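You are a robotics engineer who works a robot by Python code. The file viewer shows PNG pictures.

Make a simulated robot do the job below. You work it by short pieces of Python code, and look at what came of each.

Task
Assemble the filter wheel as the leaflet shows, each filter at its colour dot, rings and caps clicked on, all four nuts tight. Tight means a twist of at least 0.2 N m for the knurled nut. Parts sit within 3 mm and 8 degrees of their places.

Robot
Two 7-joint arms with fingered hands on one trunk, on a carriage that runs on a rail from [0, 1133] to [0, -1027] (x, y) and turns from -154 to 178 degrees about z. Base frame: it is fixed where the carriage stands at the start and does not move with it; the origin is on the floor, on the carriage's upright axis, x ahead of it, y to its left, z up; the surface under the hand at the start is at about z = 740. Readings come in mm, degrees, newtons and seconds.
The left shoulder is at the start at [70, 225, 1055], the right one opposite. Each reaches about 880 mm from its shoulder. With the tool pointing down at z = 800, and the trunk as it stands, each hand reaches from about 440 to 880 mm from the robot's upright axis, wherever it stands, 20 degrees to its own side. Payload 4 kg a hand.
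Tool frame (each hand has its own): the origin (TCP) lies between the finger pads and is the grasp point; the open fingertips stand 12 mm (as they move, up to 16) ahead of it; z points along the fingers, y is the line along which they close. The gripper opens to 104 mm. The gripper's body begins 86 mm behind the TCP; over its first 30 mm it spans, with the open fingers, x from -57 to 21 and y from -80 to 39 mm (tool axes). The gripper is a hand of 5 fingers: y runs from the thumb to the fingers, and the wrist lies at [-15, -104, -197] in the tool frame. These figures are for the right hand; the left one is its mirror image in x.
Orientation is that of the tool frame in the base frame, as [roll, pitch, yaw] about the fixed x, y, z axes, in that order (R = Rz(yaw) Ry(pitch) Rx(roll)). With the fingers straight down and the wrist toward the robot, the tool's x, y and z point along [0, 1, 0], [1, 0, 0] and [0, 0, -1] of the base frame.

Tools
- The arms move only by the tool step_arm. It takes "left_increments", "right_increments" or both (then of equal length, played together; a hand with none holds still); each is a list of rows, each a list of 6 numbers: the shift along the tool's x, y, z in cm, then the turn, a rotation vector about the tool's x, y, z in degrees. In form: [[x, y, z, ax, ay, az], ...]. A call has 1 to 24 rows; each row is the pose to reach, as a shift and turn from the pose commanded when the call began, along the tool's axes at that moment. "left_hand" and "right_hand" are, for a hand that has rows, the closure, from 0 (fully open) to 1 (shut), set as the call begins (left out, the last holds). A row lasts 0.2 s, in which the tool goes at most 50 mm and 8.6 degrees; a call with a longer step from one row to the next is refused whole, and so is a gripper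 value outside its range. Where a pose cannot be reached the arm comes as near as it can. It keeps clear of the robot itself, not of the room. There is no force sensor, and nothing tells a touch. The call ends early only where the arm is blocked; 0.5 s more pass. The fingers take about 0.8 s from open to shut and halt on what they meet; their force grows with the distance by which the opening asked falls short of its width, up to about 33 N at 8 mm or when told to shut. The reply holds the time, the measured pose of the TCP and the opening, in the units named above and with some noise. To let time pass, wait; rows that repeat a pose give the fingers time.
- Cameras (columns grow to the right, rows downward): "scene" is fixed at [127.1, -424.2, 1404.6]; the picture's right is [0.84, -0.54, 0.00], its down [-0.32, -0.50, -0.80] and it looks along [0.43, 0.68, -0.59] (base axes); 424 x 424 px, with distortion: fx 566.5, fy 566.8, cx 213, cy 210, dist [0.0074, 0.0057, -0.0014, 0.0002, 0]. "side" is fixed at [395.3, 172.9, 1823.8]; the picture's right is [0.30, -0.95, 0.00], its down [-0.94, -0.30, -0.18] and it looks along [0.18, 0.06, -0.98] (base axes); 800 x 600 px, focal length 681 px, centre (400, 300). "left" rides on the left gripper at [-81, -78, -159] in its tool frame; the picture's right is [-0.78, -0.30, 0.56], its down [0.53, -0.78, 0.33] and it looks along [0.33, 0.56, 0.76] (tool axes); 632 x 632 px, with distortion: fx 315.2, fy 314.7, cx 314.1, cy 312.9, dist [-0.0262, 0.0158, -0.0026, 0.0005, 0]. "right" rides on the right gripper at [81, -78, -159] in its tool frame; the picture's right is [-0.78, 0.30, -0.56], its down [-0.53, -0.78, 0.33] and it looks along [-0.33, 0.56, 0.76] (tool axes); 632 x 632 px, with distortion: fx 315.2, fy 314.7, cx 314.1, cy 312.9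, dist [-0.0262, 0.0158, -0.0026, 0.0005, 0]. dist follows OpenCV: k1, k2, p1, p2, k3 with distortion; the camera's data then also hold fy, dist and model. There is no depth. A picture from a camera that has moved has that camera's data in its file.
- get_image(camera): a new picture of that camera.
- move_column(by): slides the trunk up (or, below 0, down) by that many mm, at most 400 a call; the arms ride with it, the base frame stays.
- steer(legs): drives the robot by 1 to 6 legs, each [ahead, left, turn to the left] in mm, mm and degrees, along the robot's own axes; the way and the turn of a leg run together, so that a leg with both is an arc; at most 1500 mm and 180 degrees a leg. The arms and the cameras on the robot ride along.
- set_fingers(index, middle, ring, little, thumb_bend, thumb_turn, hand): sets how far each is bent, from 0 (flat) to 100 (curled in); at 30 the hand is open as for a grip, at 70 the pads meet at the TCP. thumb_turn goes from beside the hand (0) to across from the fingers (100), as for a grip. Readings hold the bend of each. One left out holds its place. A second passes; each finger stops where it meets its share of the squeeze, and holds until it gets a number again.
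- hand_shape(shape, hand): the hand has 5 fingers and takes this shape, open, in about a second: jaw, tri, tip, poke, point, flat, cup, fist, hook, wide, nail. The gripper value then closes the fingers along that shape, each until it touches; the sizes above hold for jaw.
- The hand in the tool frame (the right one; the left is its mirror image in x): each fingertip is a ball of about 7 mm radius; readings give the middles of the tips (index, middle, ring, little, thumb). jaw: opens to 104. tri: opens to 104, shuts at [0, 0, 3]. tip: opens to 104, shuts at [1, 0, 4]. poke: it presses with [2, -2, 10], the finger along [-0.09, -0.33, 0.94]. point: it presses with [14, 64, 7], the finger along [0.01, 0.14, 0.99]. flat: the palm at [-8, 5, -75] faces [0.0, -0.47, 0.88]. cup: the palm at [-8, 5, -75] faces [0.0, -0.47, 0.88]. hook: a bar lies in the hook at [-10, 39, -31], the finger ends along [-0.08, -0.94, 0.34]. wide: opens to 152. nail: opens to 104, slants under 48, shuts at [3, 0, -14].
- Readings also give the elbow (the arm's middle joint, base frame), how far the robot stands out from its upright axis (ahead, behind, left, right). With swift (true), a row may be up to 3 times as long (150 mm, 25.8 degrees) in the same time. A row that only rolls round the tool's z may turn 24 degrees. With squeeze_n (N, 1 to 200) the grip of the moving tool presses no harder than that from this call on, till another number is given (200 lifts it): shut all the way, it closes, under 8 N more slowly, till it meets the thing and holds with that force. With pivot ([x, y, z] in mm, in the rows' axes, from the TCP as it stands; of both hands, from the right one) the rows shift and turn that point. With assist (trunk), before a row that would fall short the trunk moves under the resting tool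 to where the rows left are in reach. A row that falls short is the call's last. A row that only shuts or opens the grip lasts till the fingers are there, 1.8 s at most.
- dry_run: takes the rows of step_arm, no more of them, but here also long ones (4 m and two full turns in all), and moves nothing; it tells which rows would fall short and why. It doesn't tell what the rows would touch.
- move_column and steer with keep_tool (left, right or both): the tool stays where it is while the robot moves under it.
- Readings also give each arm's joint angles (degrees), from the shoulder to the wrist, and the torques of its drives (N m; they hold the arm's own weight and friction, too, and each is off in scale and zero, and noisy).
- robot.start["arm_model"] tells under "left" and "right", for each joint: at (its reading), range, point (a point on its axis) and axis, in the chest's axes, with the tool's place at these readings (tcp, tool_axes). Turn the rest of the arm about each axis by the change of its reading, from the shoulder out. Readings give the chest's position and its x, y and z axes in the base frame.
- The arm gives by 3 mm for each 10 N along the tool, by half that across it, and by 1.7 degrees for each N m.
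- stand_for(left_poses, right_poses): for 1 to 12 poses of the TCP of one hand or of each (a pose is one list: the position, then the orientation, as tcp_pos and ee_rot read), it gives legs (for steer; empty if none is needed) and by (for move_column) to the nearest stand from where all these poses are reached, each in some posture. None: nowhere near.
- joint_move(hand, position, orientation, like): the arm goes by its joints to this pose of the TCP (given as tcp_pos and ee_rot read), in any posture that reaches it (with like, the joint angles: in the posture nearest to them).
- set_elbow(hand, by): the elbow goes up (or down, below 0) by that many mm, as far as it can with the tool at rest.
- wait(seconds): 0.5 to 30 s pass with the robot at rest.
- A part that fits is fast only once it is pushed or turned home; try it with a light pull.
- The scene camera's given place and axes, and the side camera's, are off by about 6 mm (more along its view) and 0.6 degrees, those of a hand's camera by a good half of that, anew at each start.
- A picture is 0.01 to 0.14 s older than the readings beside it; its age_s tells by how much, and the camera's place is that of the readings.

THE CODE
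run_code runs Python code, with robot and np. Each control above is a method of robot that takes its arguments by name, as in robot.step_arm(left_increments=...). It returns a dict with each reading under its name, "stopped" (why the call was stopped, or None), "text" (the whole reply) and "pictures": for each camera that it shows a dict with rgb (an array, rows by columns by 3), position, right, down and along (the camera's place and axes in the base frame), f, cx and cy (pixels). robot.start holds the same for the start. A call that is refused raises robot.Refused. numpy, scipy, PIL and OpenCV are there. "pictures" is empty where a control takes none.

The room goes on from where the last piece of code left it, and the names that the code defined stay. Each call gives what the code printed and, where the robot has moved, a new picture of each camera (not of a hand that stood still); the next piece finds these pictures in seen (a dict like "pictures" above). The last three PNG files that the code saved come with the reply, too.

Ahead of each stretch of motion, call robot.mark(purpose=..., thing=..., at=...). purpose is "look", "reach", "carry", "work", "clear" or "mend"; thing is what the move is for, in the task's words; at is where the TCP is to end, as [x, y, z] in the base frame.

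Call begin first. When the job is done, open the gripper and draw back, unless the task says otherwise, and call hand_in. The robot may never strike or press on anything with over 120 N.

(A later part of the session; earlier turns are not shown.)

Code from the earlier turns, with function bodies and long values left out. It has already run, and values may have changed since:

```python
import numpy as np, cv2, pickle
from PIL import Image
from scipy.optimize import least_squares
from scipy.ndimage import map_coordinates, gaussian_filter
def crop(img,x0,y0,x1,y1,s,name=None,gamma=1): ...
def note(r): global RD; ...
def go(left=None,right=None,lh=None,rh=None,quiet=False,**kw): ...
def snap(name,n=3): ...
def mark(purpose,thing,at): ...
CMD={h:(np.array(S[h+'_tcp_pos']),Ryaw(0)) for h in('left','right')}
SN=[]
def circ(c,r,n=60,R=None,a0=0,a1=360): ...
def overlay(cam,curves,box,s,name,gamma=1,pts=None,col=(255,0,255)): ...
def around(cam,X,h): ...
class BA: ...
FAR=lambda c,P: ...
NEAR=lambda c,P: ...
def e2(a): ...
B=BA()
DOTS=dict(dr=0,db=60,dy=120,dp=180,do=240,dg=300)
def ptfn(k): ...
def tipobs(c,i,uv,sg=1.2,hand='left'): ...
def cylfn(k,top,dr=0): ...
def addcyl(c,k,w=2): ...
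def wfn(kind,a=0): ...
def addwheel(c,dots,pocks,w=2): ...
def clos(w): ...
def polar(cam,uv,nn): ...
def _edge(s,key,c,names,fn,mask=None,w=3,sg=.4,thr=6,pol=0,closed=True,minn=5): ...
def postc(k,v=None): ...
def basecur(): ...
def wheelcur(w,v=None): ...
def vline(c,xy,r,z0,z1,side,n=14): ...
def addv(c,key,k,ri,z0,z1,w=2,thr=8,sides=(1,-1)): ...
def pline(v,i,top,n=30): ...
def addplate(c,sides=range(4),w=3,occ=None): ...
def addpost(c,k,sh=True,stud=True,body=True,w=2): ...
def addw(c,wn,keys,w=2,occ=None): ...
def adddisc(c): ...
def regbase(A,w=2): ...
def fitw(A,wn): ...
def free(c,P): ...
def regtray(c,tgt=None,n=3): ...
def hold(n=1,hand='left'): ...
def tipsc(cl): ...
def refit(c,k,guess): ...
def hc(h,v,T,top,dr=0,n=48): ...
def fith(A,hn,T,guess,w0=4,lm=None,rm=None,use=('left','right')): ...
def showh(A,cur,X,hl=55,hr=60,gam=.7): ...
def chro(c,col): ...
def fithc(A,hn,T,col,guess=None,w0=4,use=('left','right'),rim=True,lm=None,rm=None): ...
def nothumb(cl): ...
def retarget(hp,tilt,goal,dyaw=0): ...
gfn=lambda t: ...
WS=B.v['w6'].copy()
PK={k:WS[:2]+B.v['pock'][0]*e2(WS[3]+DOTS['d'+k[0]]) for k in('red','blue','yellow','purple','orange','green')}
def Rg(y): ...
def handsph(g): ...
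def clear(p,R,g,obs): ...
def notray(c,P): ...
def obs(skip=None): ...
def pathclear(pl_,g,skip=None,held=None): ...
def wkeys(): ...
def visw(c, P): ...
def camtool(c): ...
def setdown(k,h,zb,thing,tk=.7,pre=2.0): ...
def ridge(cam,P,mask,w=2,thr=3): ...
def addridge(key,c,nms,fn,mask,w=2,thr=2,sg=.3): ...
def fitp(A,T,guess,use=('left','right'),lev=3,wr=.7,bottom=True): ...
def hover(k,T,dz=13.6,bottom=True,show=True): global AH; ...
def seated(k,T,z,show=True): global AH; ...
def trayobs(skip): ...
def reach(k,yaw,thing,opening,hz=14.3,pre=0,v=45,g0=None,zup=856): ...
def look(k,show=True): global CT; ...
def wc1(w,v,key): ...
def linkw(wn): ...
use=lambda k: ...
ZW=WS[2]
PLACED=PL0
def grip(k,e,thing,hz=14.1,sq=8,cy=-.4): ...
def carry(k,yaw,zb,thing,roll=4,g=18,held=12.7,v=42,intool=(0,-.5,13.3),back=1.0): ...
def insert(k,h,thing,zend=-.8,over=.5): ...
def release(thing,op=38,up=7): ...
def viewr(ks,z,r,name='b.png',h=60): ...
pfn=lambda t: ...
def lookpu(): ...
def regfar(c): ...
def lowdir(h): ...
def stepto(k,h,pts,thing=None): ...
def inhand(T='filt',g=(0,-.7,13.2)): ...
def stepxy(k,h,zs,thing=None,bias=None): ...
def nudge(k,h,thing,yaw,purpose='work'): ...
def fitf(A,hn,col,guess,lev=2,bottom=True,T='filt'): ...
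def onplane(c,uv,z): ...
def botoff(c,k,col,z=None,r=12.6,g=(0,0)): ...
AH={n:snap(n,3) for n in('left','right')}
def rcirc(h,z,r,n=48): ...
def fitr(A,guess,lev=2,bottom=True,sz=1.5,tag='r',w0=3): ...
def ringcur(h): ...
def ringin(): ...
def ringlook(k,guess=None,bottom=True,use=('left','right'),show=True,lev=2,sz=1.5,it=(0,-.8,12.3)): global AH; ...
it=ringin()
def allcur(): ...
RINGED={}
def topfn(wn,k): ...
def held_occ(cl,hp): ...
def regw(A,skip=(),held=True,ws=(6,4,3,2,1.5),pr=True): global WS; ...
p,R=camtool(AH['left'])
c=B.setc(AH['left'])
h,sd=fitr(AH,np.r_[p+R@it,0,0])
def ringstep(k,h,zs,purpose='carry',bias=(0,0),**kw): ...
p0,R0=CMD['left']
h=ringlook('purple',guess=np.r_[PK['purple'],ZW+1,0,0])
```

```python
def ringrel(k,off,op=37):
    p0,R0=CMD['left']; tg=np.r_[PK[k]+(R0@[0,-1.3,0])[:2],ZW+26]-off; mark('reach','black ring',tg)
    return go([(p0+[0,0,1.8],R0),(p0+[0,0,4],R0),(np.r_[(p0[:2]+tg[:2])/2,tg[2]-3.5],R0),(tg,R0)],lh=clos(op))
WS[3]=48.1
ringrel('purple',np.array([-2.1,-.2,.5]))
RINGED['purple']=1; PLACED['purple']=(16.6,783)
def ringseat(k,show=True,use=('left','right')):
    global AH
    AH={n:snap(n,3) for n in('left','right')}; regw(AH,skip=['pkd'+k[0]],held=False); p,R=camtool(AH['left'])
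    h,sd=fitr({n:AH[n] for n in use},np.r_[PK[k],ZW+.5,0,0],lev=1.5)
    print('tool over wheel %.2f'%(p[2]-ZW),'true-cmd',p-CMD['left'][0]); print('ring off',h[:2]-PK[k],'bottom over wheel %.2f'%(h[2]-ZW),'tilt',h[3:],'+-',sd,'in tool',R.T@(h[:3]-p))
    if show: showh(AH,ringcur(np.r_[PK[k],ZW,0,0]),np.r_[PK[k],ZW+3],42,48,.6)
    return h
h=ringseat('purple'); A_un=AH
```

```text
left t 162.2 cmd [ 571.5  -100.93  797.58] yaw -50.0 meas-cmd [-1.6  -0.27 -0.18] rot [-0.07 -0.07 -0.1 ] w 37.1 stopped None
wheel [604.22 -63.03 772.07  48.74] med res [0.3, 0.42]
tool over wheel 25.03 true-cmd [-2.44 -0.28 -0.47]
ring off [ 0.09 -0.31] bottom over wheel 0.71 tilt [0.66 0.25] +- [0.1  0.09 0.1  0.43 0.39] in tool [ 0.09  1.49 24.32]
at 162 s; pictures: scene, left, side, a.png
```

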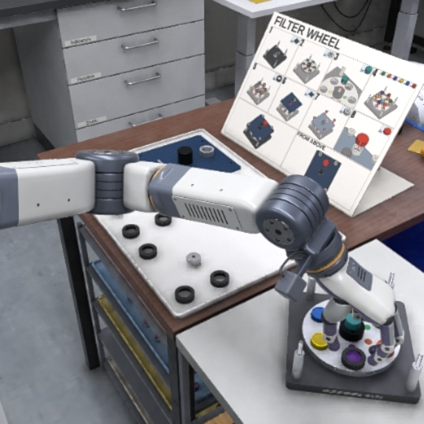

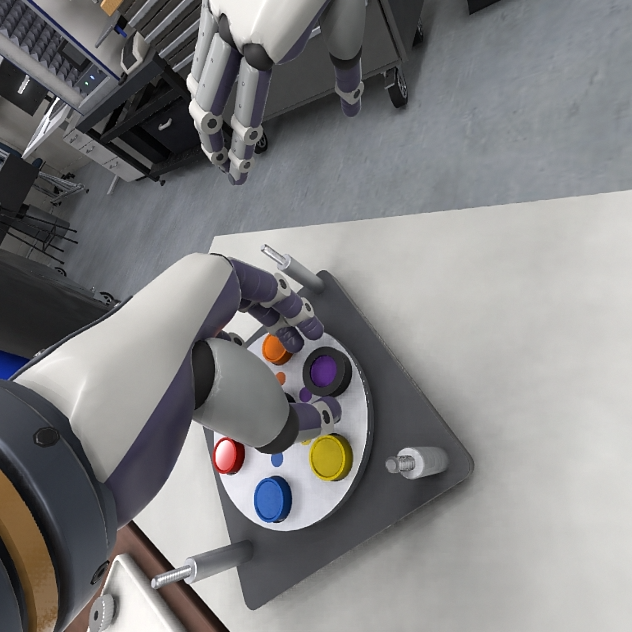

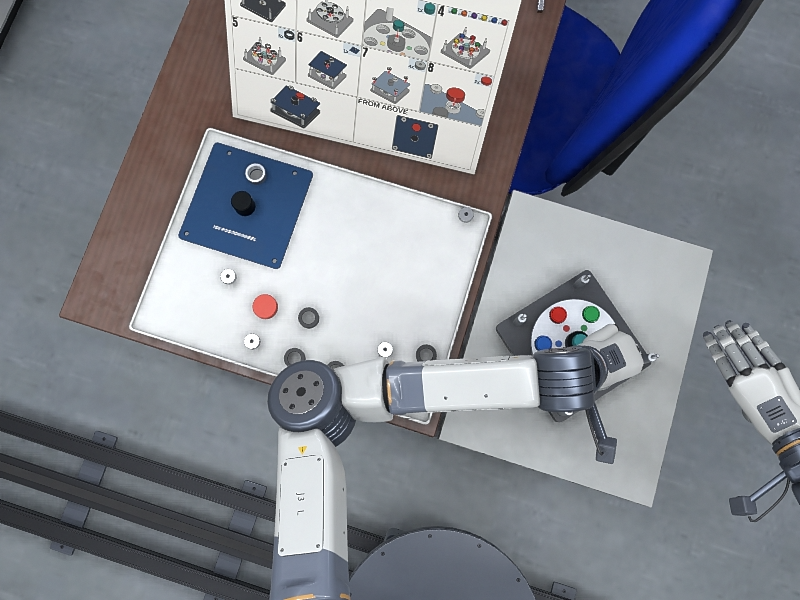

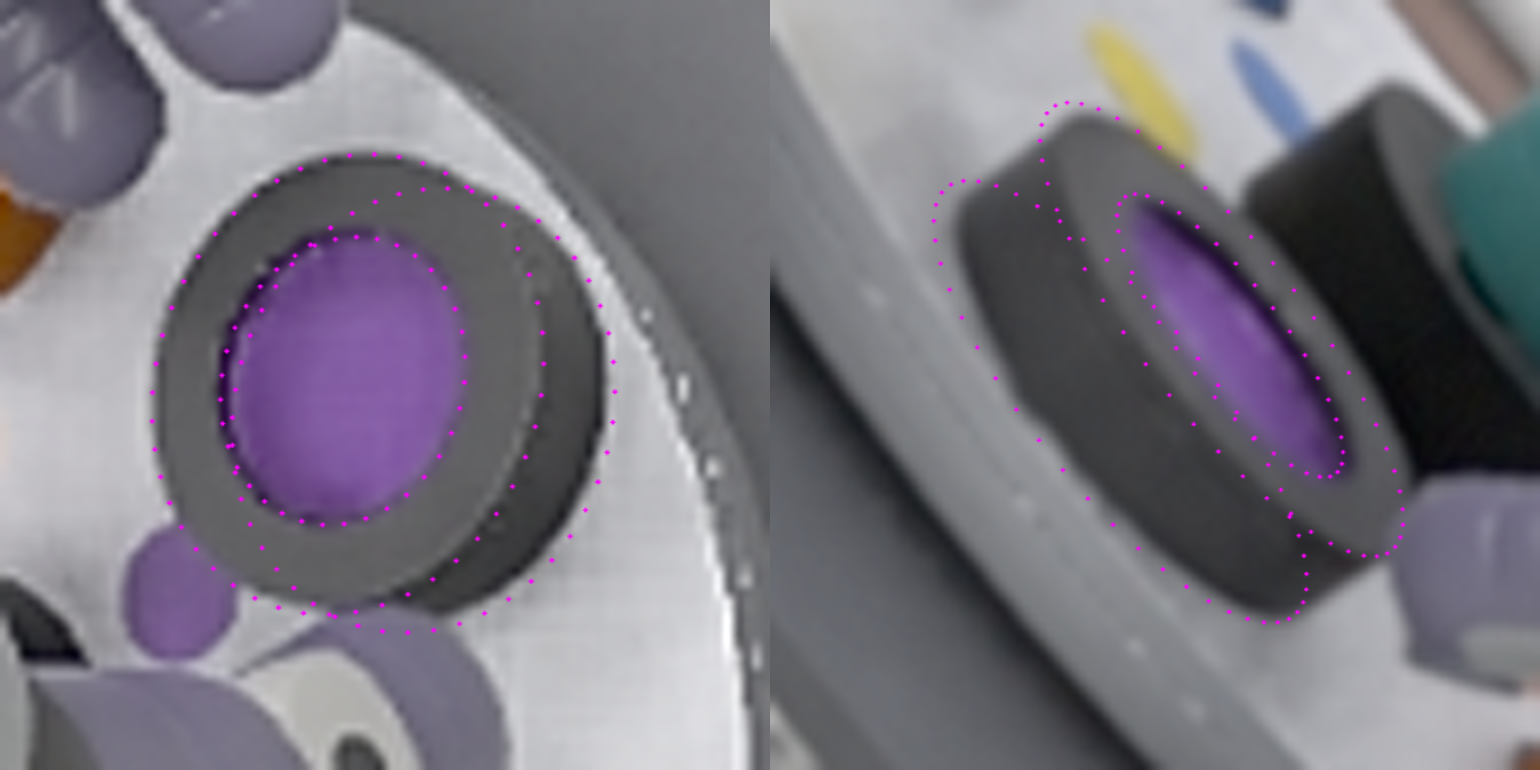

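```python
p0,R0=CMD['left']; mark('work','black ring',p0-[0,0,9])
go([(p0+[0,0,.5],R0),(p0-[0,0,1],R0),(p0-[0,0,5],R0),(p0-[0,0,9],R0)],lh=clos(8),squeeze_n=200)
print(RD['left_fingertips'])
h=ringseat('purple'); A_p1=AH
```

```text
left t 163.7 cmd [ 571.5  -100.93  788.58] yaw -50.0 meas-cmd [-1.4  -0.87  6.22] rot [-0.15 -0.14 -0.2 ] w 7.2 stopped None
[[-9.1, 10.8, 3.8], [9.4, 11.4, 3.5], [25.6, -6.8, -54.7], [35.9, -8.0, -62.2], [-0.3, -11.7, 2.7]]
wheel [604.26 -62.9  772.07  49.17] med res [0.34, 0.62]
tool over wheel 22.51 true-cmd [-1.95 -0.05  6.01]
ring off [-0.35 -0.33] bottom over wheel 0.10 tilt [ 0.54 -0.11] +- [0.17 0.15 0.21 0.88 0.63] in tool [-0.64  1.32 22.42]
at 164 s; pictures: scene, left, side, a.png
```

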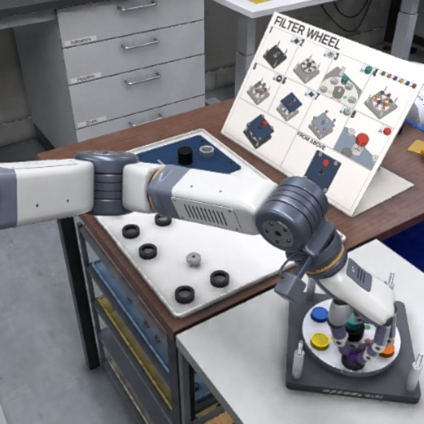

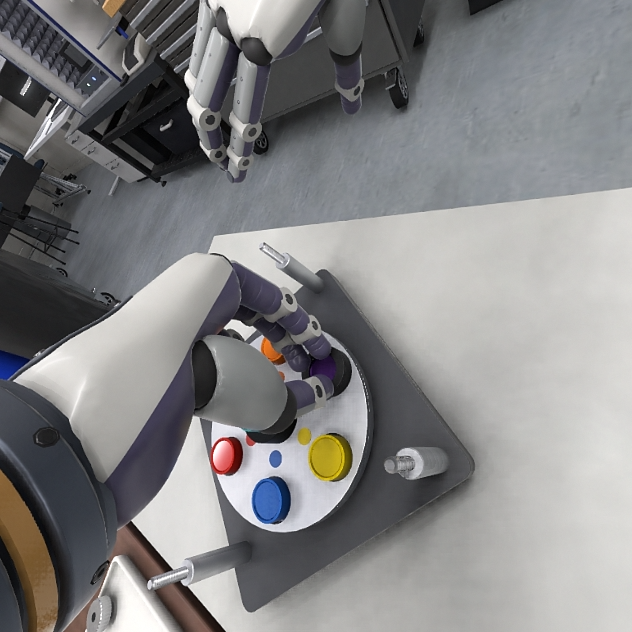

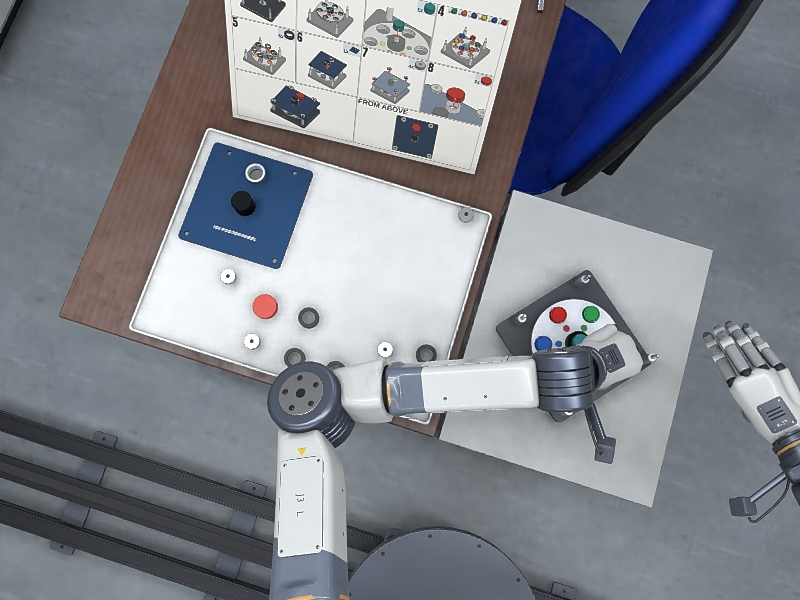

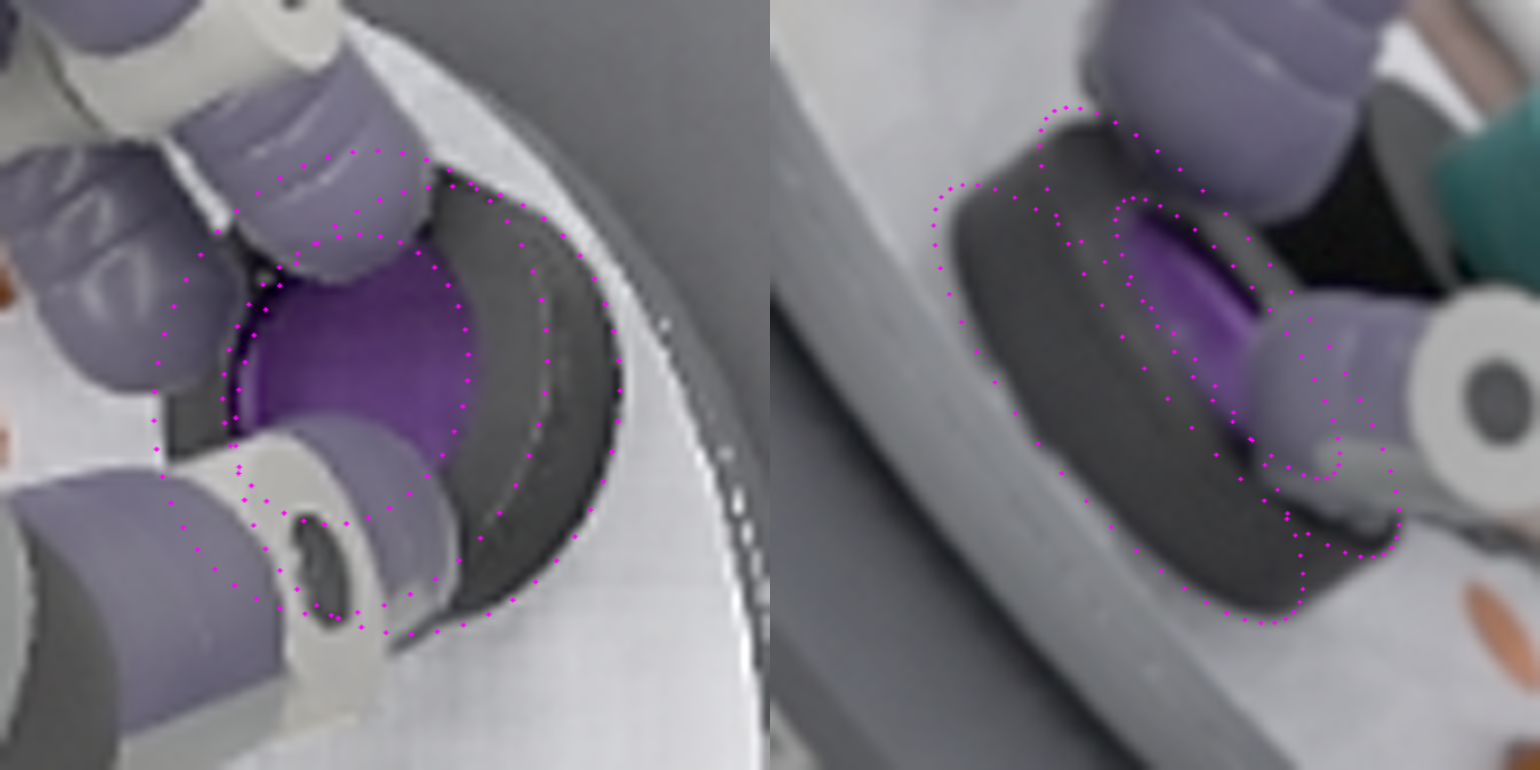

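```python
def shiftat(c1,c2,uv,r=7):
    a=c1.rgb.mean(2).astype(np.float32); b=c2.rgb.mean(2).astype(np.float32)
    g=np.mgrid[-r:r+1,-r:r+1].reshape(2,-1); A_=map_coordinates(a,[g[0]+uv[1],g[1]+uv[0]],order=1)
    f=lambda x:map_coordinates(b,[g[0]+uv[1]+x[1],g[1]+uv[0]+x[0]],order=3)*x[2]+x[3]-A_
    return least_squares(f,[0,0,1,0],loss='soft_l1',f_scale=3).x[:2]
def cmpr(c1,c2,X,h=44,name='a.png'):
    b=[int(v) for v in around(B.setc(c1),X,h)]
    a1=crop(c1.rgb,*b,8,None,.6); a2=crop(c2.rgb,*b,8,None,.6); d=np.stack([a1.mean(2),a2.mean(2),a2.mean(2)],2).astype(np.uint8)
    Image.fromarray(np.hstack([a1,a2,d])).save(name)
c1,c2=A_un['right'],A_p1['right']; B.setc(c1)
for nm,X in (('ring left bottom',np.r_[PK['purple']+16.3*e2(150),ZW+1]),('ring right bottom',np.r_[PK['purple']+16.3*e2(-35),ZW+1]),('yellow',np.r_[PK['yellow']+12*e2(155),ZW+6]),('orange',np.r_[PK['orange']+12*e2(-45),ZW+6]),('stud3',np.r_[B.v['p3'],825]),('hub',np.r_[604.5,-63,798]+np.r_[11*e2(-35),0])):
    print(nm,shiftat(c1,c2,c1.proj(X)))
print('1mm down',c1.proj(np.r_[PK['purple'],ZW-1])-c1.proj(np.r_[PK['purple'],ZW]))
cmpr(c1,c2,np.r_[PK['purple'],ZW+4])
```

```text
ring left bottom [0.45 1.02]
ring right bottom [0.3  0.31]
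yellow [0.22 2.26]
orange [0.01 1.21]
stud3 [-0.01  1.27]
hub [-1.39  0.86]
1mm down [-1.17  0.83]
at 164 s; pictures: none, as the robot has not moved
```

View /workdir/runs/start0/a.png

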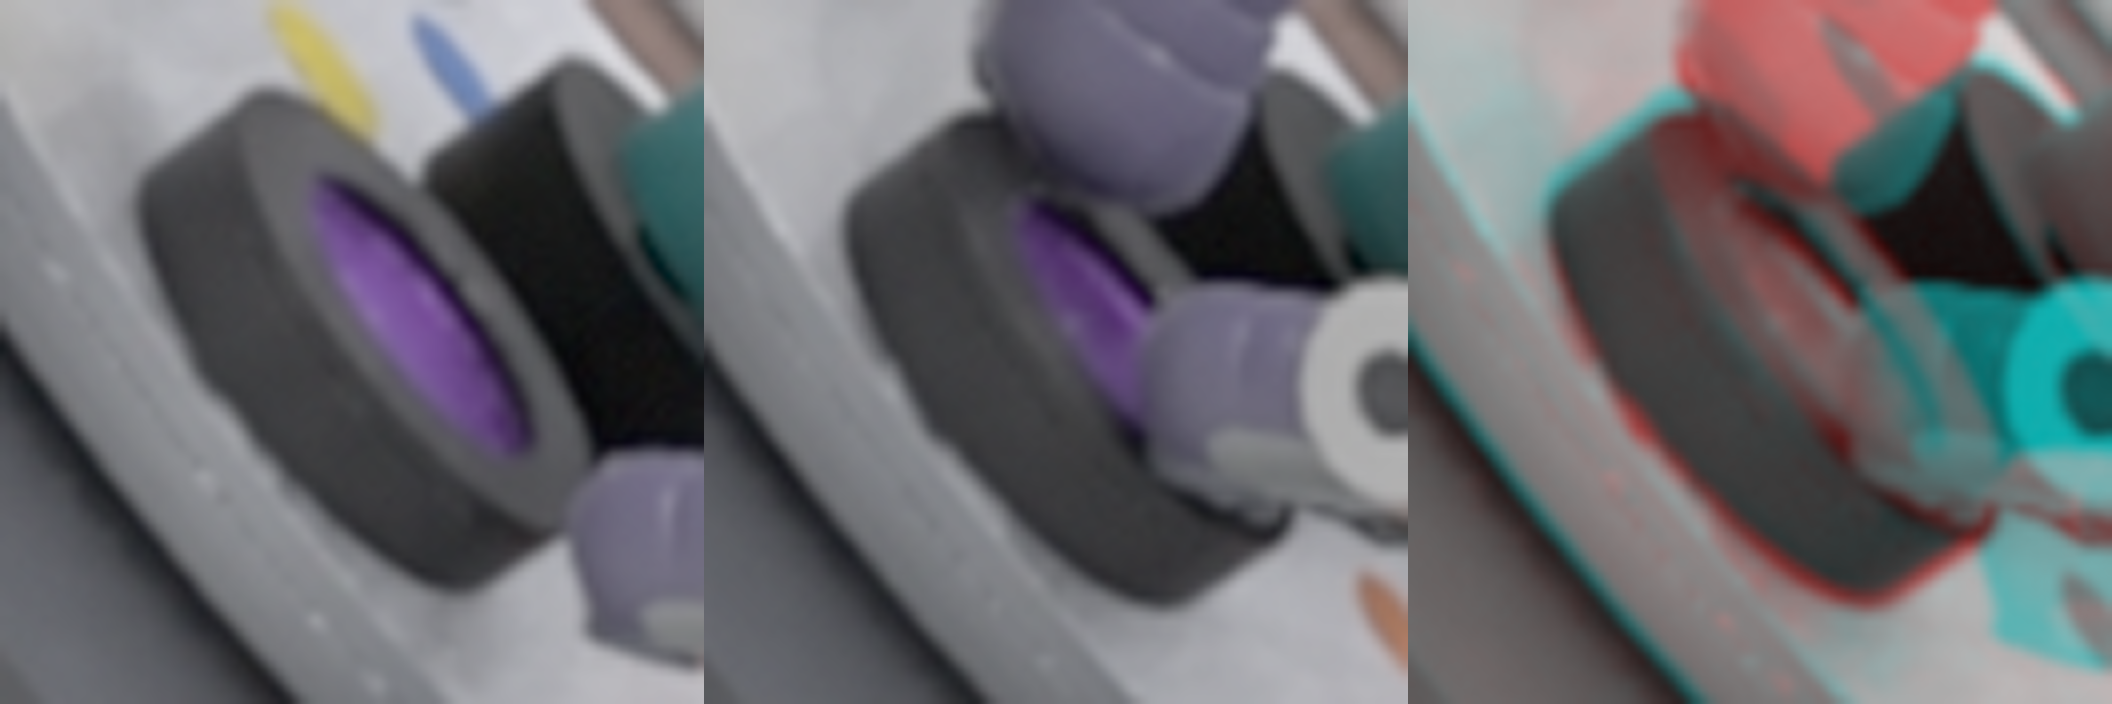

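```python
p0,R0=CMD['left']; mark('work','black ring',p0-[0,0,5])
go([(p0-[0,0,2.5],R0),(p0-[0,0,5],R0)])
print(RD['left_fingertips'])
h=ringseat('purple'); A_p2=AH
cmpr(A_p1['right'],A_p2['right'],np.r_[PK['purple'],ZW+4],name='b.png')
```

```text
left t 164.6 cmd [ 571.5  -100.93  783.58] yaw -50.0 meas-cmd [-2.3  -0.97  9.42] rot [-0.17 -0.42 -0.1 ] w 8.4 stopped None
[[-9.1, 10.8, 3.8], [9.4, 11.4, 3.5], [25.6, -6.8, -54.7], [35.9, -8.0, -62.2], [-0.3, -11.7, 2.7]]
wheel [604.77 -62.4  772.08  50.14] med res [0.75, 0.71]
tool over wheel 20.58 true-cmd [-1.89 -0.55  9.08]
ring off [-1.33 -0.29] bottom over wheel -1.12 tilt [-0.04 -1.12] +- [0.18 0.15 0.23 0.96 0.68] in tool [-0.33  1.04 21.7 ]
at 165 s; pictures: scene, side, a.png
```

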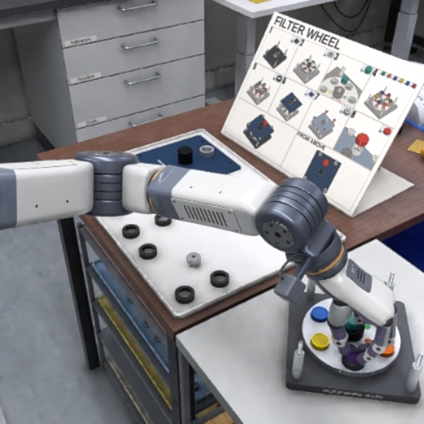

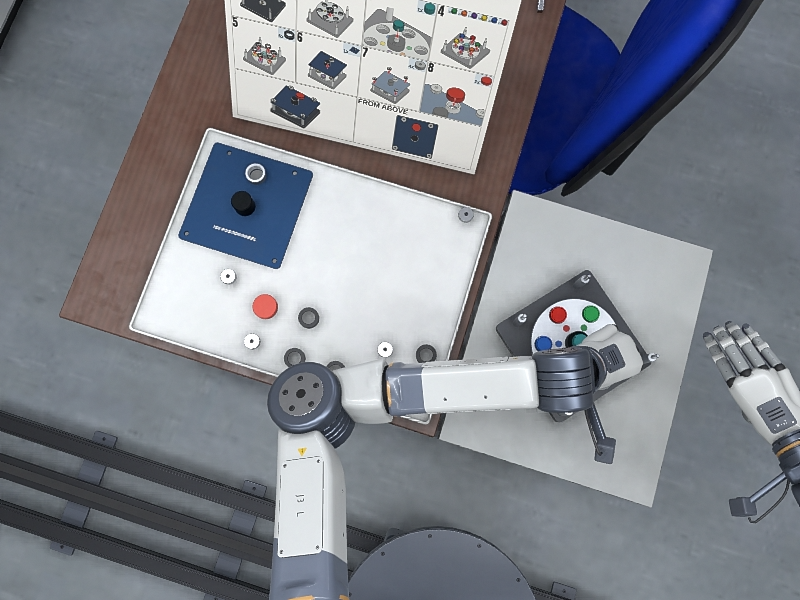

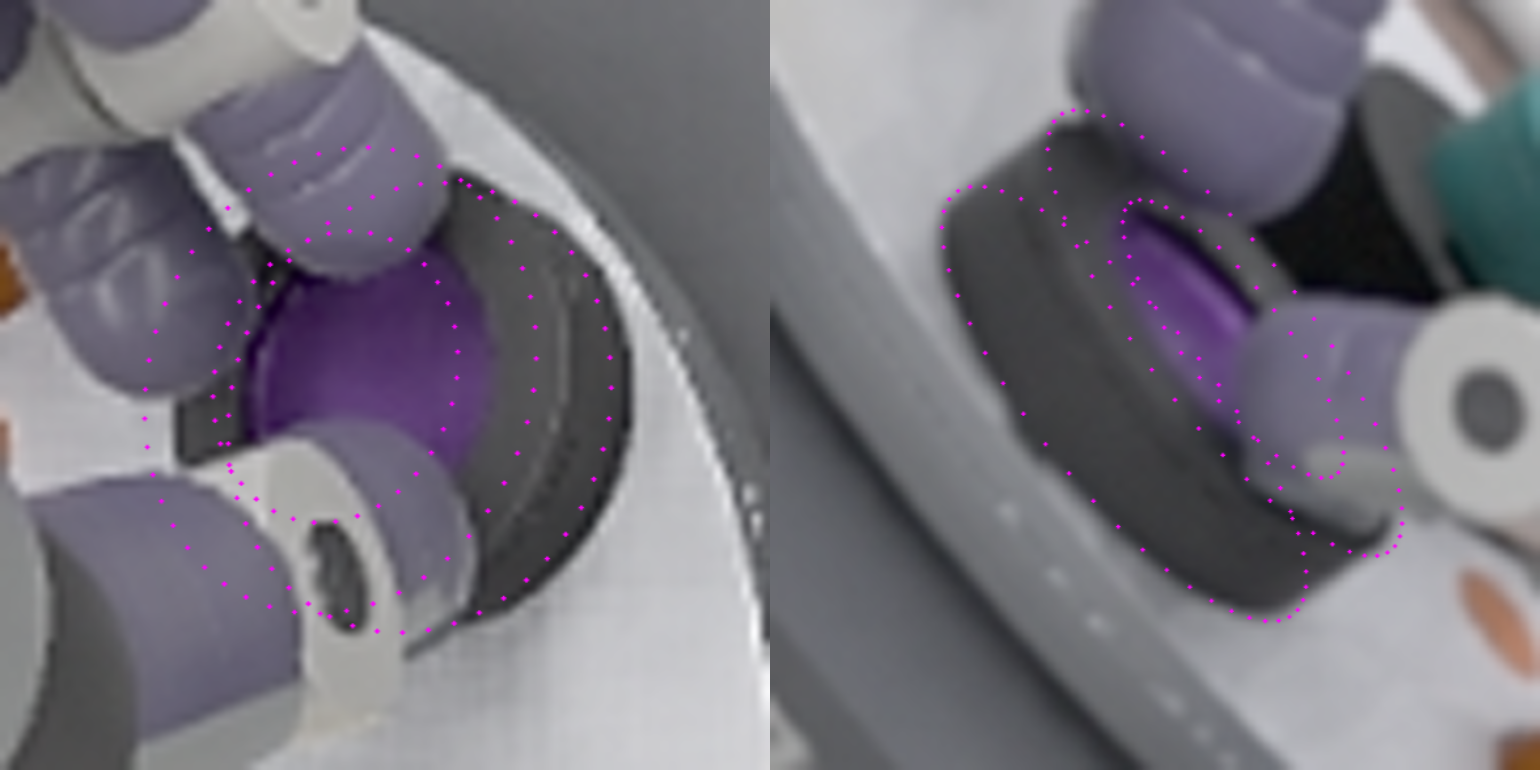

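View /workdir/runs/start0/b.png

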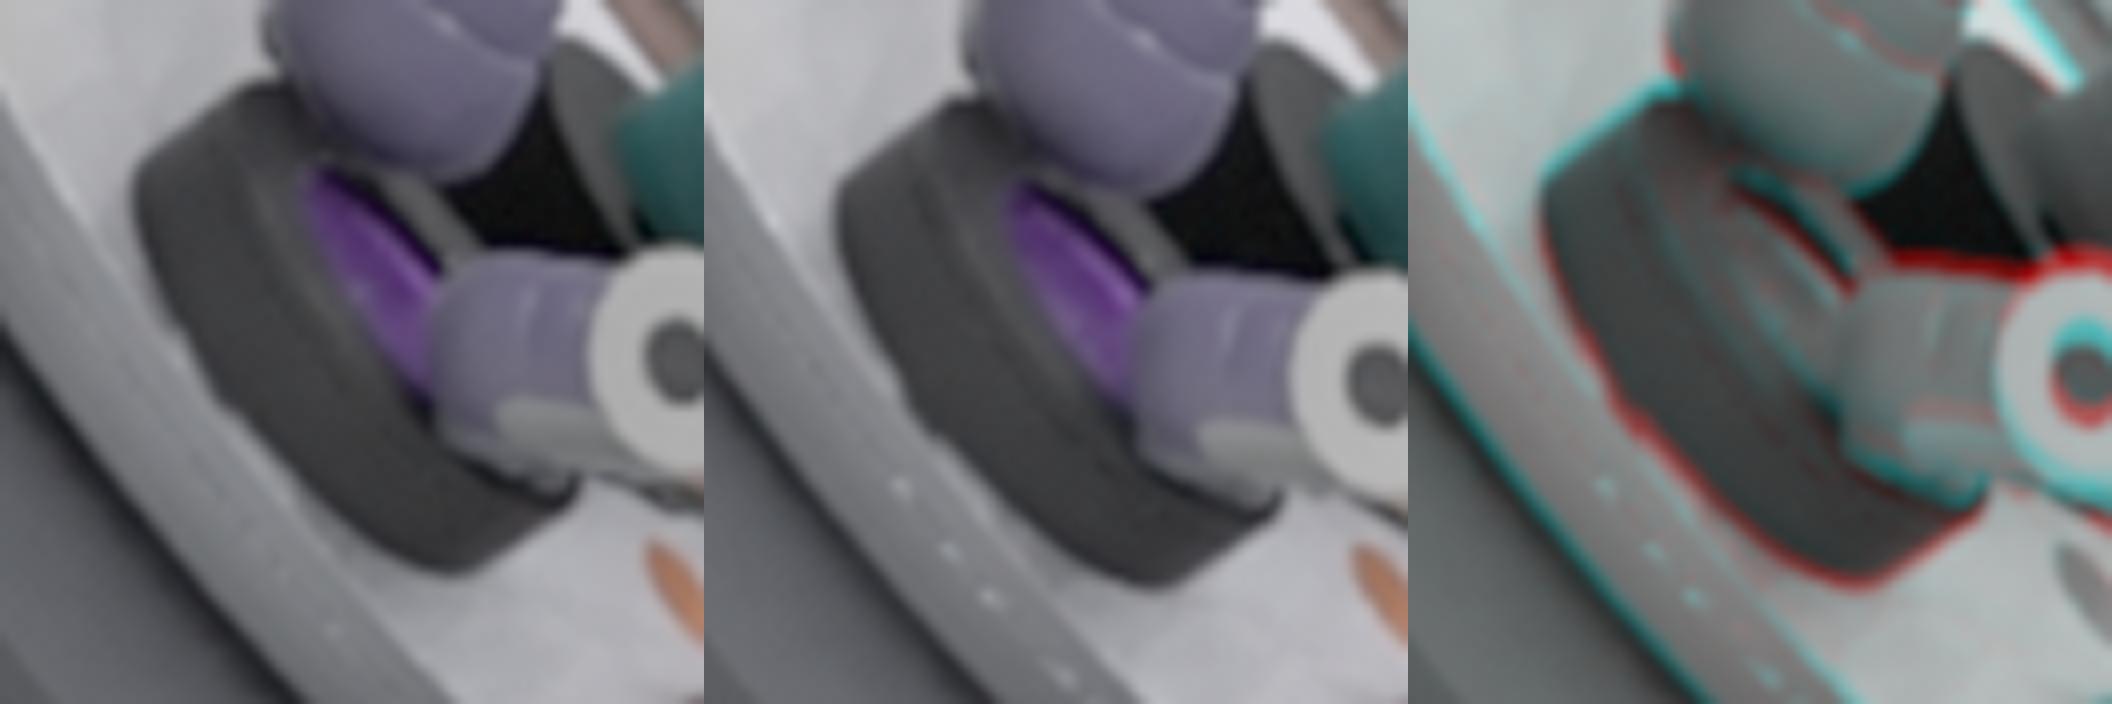

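```python
c1,c2=A_un['right'],A_p2['right']; B.setc(c1)
b=[int(v) for v in around(c1,np.r_[WS[:2],772],125)]
s=shiftat(c1,c2,c1.proj(np.r_[B.v['p3'],815]),14); print(s)
im2=cv2.warpAffine(c2.rgb,np.float32([[1,0,-s[0]],[0,1,-s[1]]]),(632,632),flags=cv2.INTER_CUBIC)
a1=crop(c1.rgb,*b,4,None,.7); a2=crop(np.clip(im2,0,255),*b,4,None,.7)
Image.fromarray(np.hstack([a2,np.stack([a1.mean(2),a2.mean(2),a2.mean(2)],2).astype(np.uint8)])).save('c.png')
```

```text
[0.   1.81]
Traceback (most recent call last):
  File "code129", line 5, in <module>
    a1=crop(c1.rgb,*b,4,None,.7); a2=crop(np.clip(im2,0,255),*b,4,None,.7)
cv2.error: OpenCV(4.12.0) /io/opencv/modules/imgproc/src/resize.cpp:4208: error: (-215:Assertion failed) !ssize.empty() in function 'resize'
at 165 s; pictures: none, as the robot has not moved
```

```python
print(b); b=[max(v,0) for v in b]
a1=crop(c1.rgb,*b,4,None,.7); a2=crop(np.clip(im2,0,255),*b,4,None,.7)
Image.fromarray(np.hstack([a2,np.stack([a1.mean(2),a2.mean(2),a2.mean(2)],2).astype(np.uint8)])).save('c.png')
```

```text
[38, -7, 288, 242]
at 165 s; pictures: c.png
```

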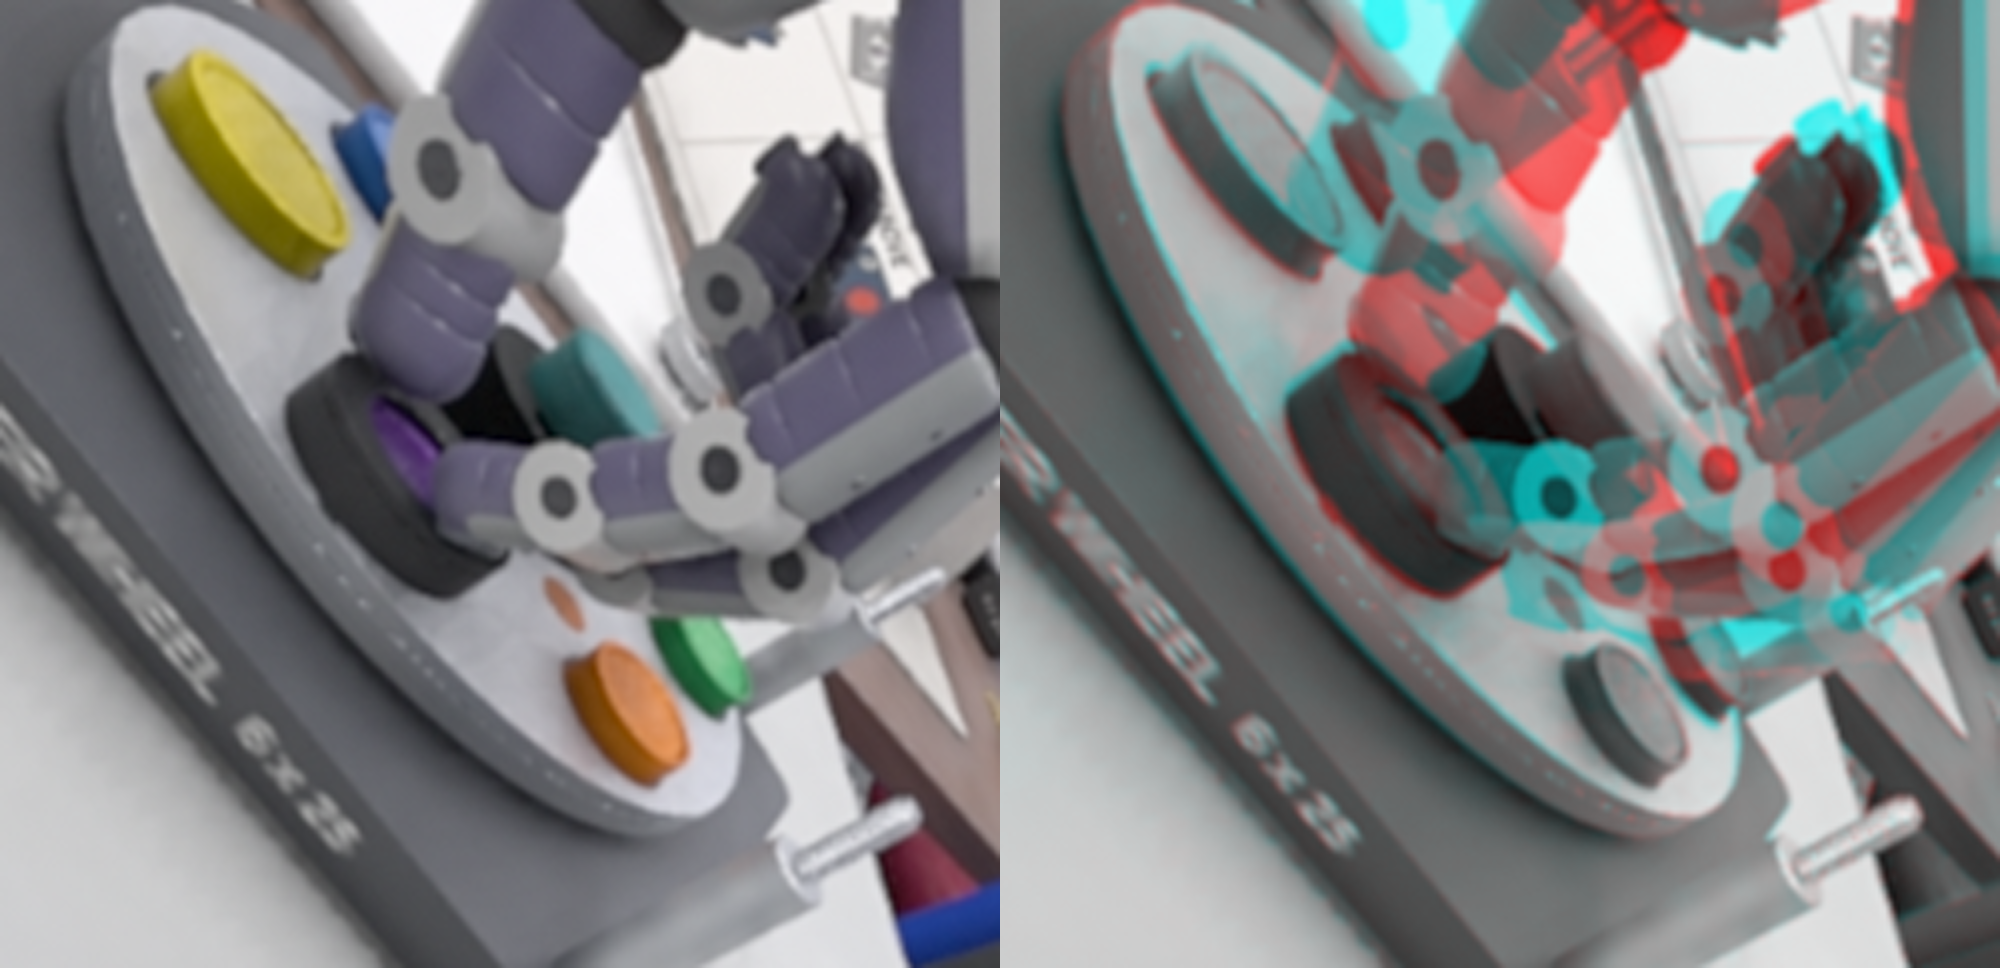

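View /workdir/runs/start0/c.png

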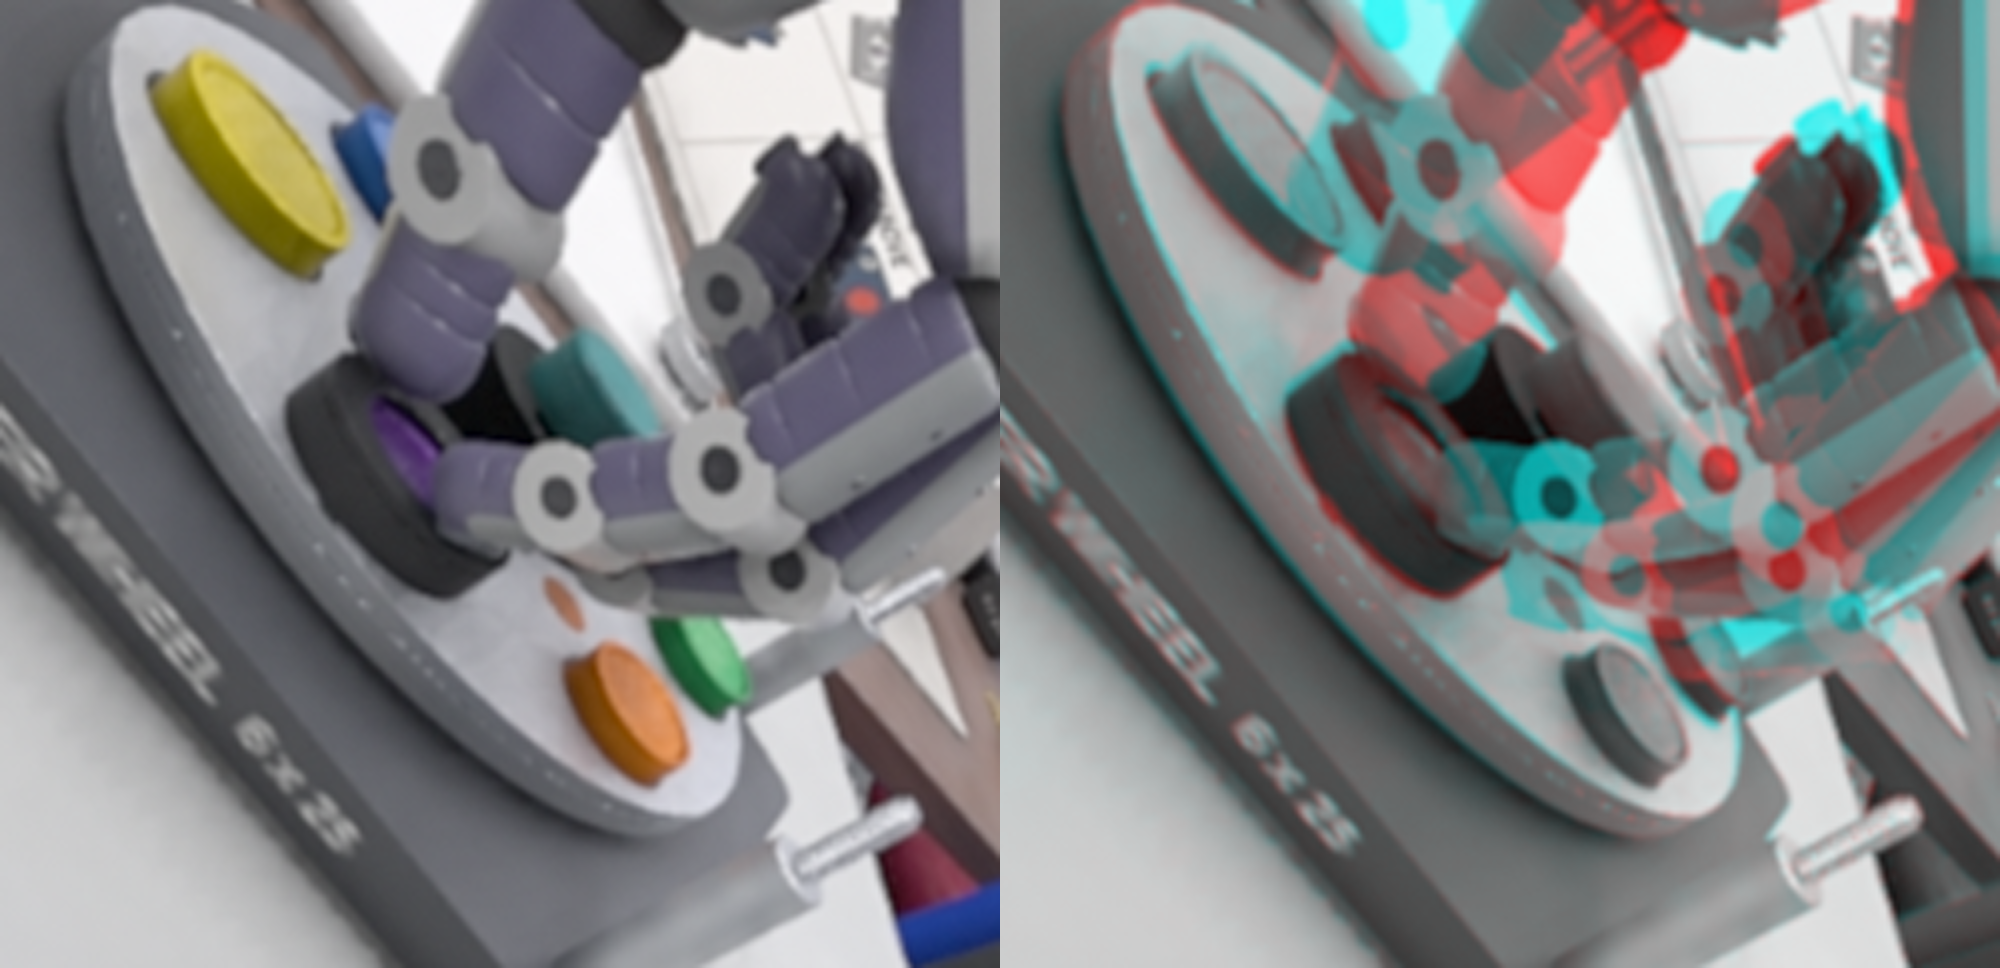

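```python
def regripring(k,off=np.array([-2.0,-.2,0.]),op=38):
    p0,R0=CMD['left']; q=PK[k]+(R0@[0,.6,0])[:2]-off[:2]; z=ZW-off[2]; mark('reach','black ring',np.r_[q,z+13])
    go([(np.r_[p0[:2],z+22],R0),(np.r_[q,z+26],R0),(np.r_[q,z+25],R0),(np.r_[q,z+17],R0),(np.r_[q,z+13],R0)],lh=clos(op))
WS[:4]=[604.22,-63.03,772.07,48.7]
for k in PK: PK[k]=WS[:2]+B.v['pock'][0]*e2(WS[3]+DOTS['d'+k[0]])
regripring('purple')
h=ringseat('purple'); A_q0=AH
```

```text
left t 166.1 cmd [ 572.34 -102.29  785.08] yaw -50.0 meas-cmd [-0.84 -0.51  0.52] rot [-0.07 -0.07  0.  ] w 40.0 stopped None
wheel [604.33 -62.71 772.07  51.29] med res [0.33, 0.4]
tool over wheel 13.57 true-cmd [-1.3  -0.68  0.57]
ring off [ 0.09 -0.33] bottom over wheel 0.72 tilt [0.51 0.13] +- [0.1  0.09 0.11 0.43 0.36] in tool [ 0.35  1.03 12.85]
at 166 s; pictures: scene, left, side, a.png
```

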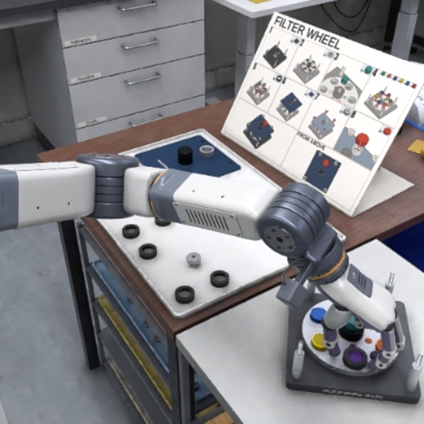

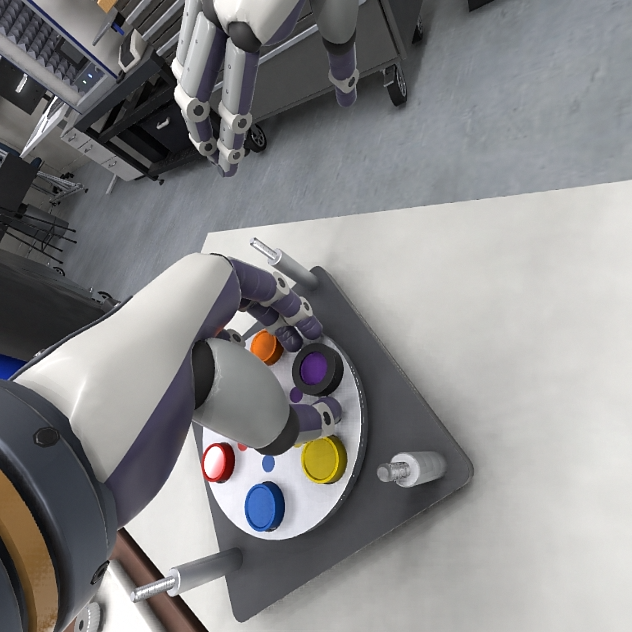

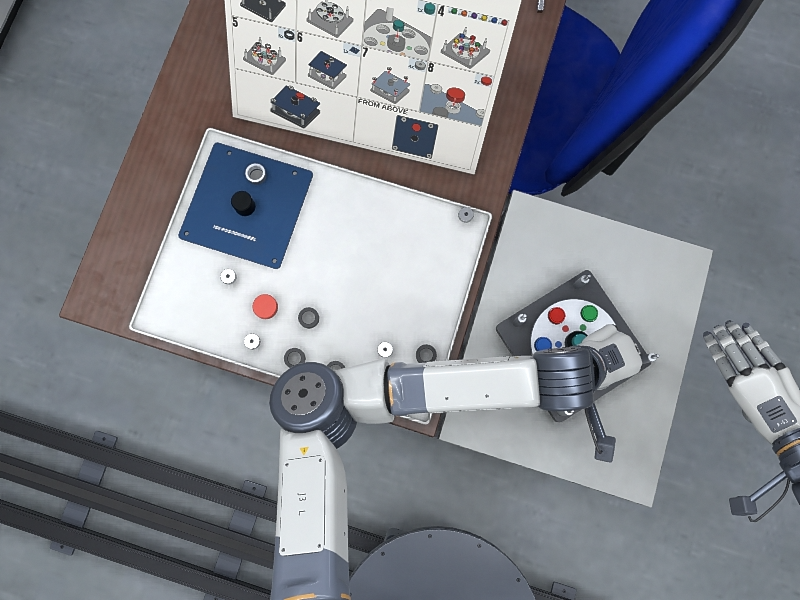

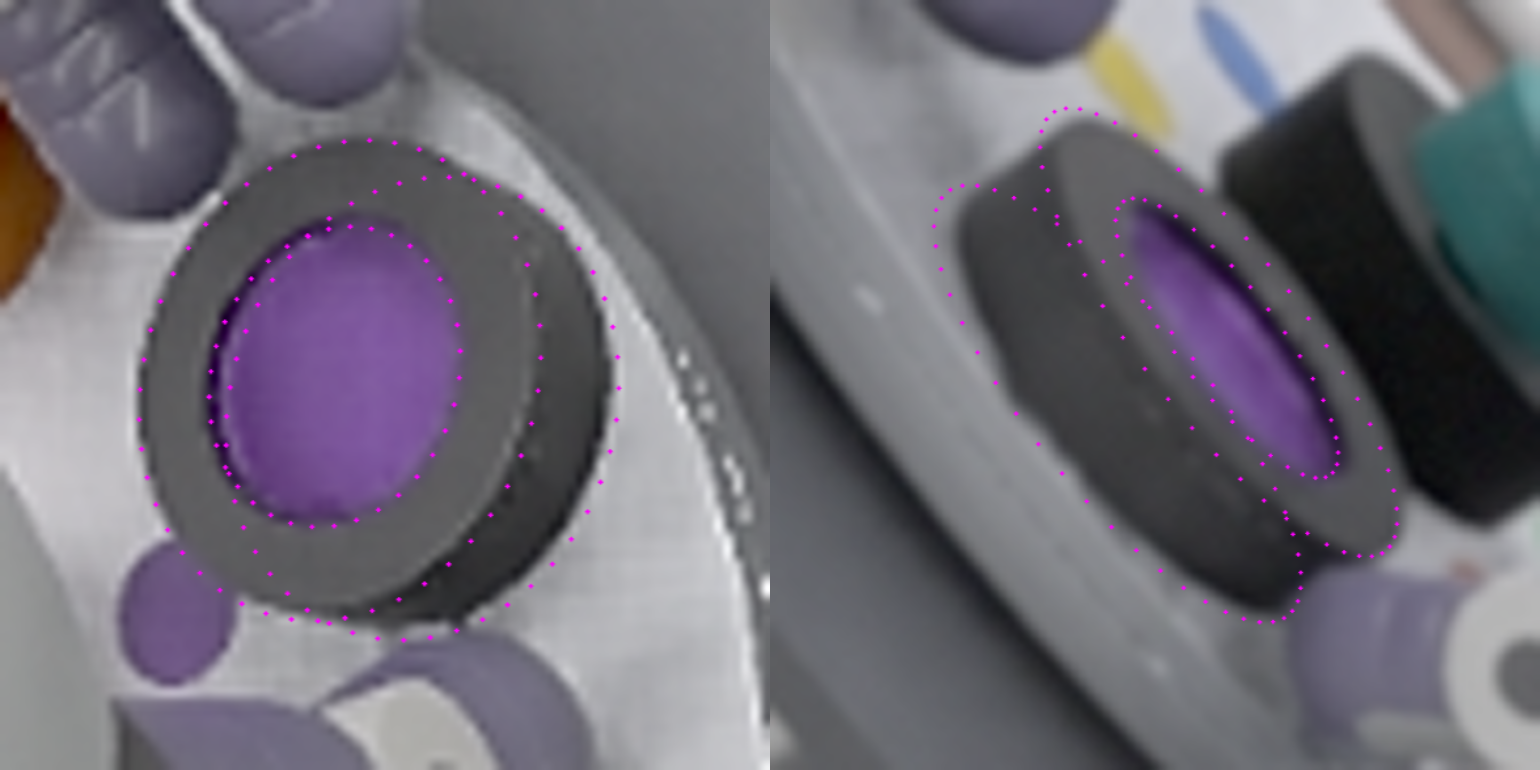

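```python
p0,R0=CMD['left']; d=R0@[.3,1.2,0]; mark('work','black ring',p0+d+[0,0,3])
go([(p0+d-[0,0,.3],R0)],lh=1,squeeze_n=8)
p0,R0=CMD['left']; go([(p0+[0,0,1.5],R0),(p0+[0,0,3.3],R0)])
h=ringseat('purple'); A_q1=AH; print(RD['left_fingertips'])
```

```text
left t 166.8 cmd [ 573.35 -103.01  784.78] yaw -50.0 meas-cmd [-0.85 -0.99 -0.38] rot [-0.01 -0.15 -0.  ] w 29.2 stopped None
left t 167.9 cmd [ 573.35 -103.01  788.08] yaw -50.0 meas-cmd [-0.45 -0.59 -1.18] rot [ 0.01 -0.01 -0.  ] w 26.7 stopped None
wheel [604.2  -62.85 772.07  51.33] med res [0.44, 0.3]
tool over wheel 14.05 true-cmd [-1.5  -0.17 -1.95]
ring off [ 0.37 -0.44] bottom over wheel 0.44 tilt [-0.3  -0.02] +- [0.16 0.14 0.17 0.7  0.43] in tool [-0.15  0.67 13.61]
[[-7.9, 21.1, 4.5], [9.1, 20.1, 4.1], [23.9, -7.6, -63.0], [36.1, -7.6, -68.1], [0.0, -21.8, 2.7]]
at 168 s; pictures: scene, left, side, a.png
```

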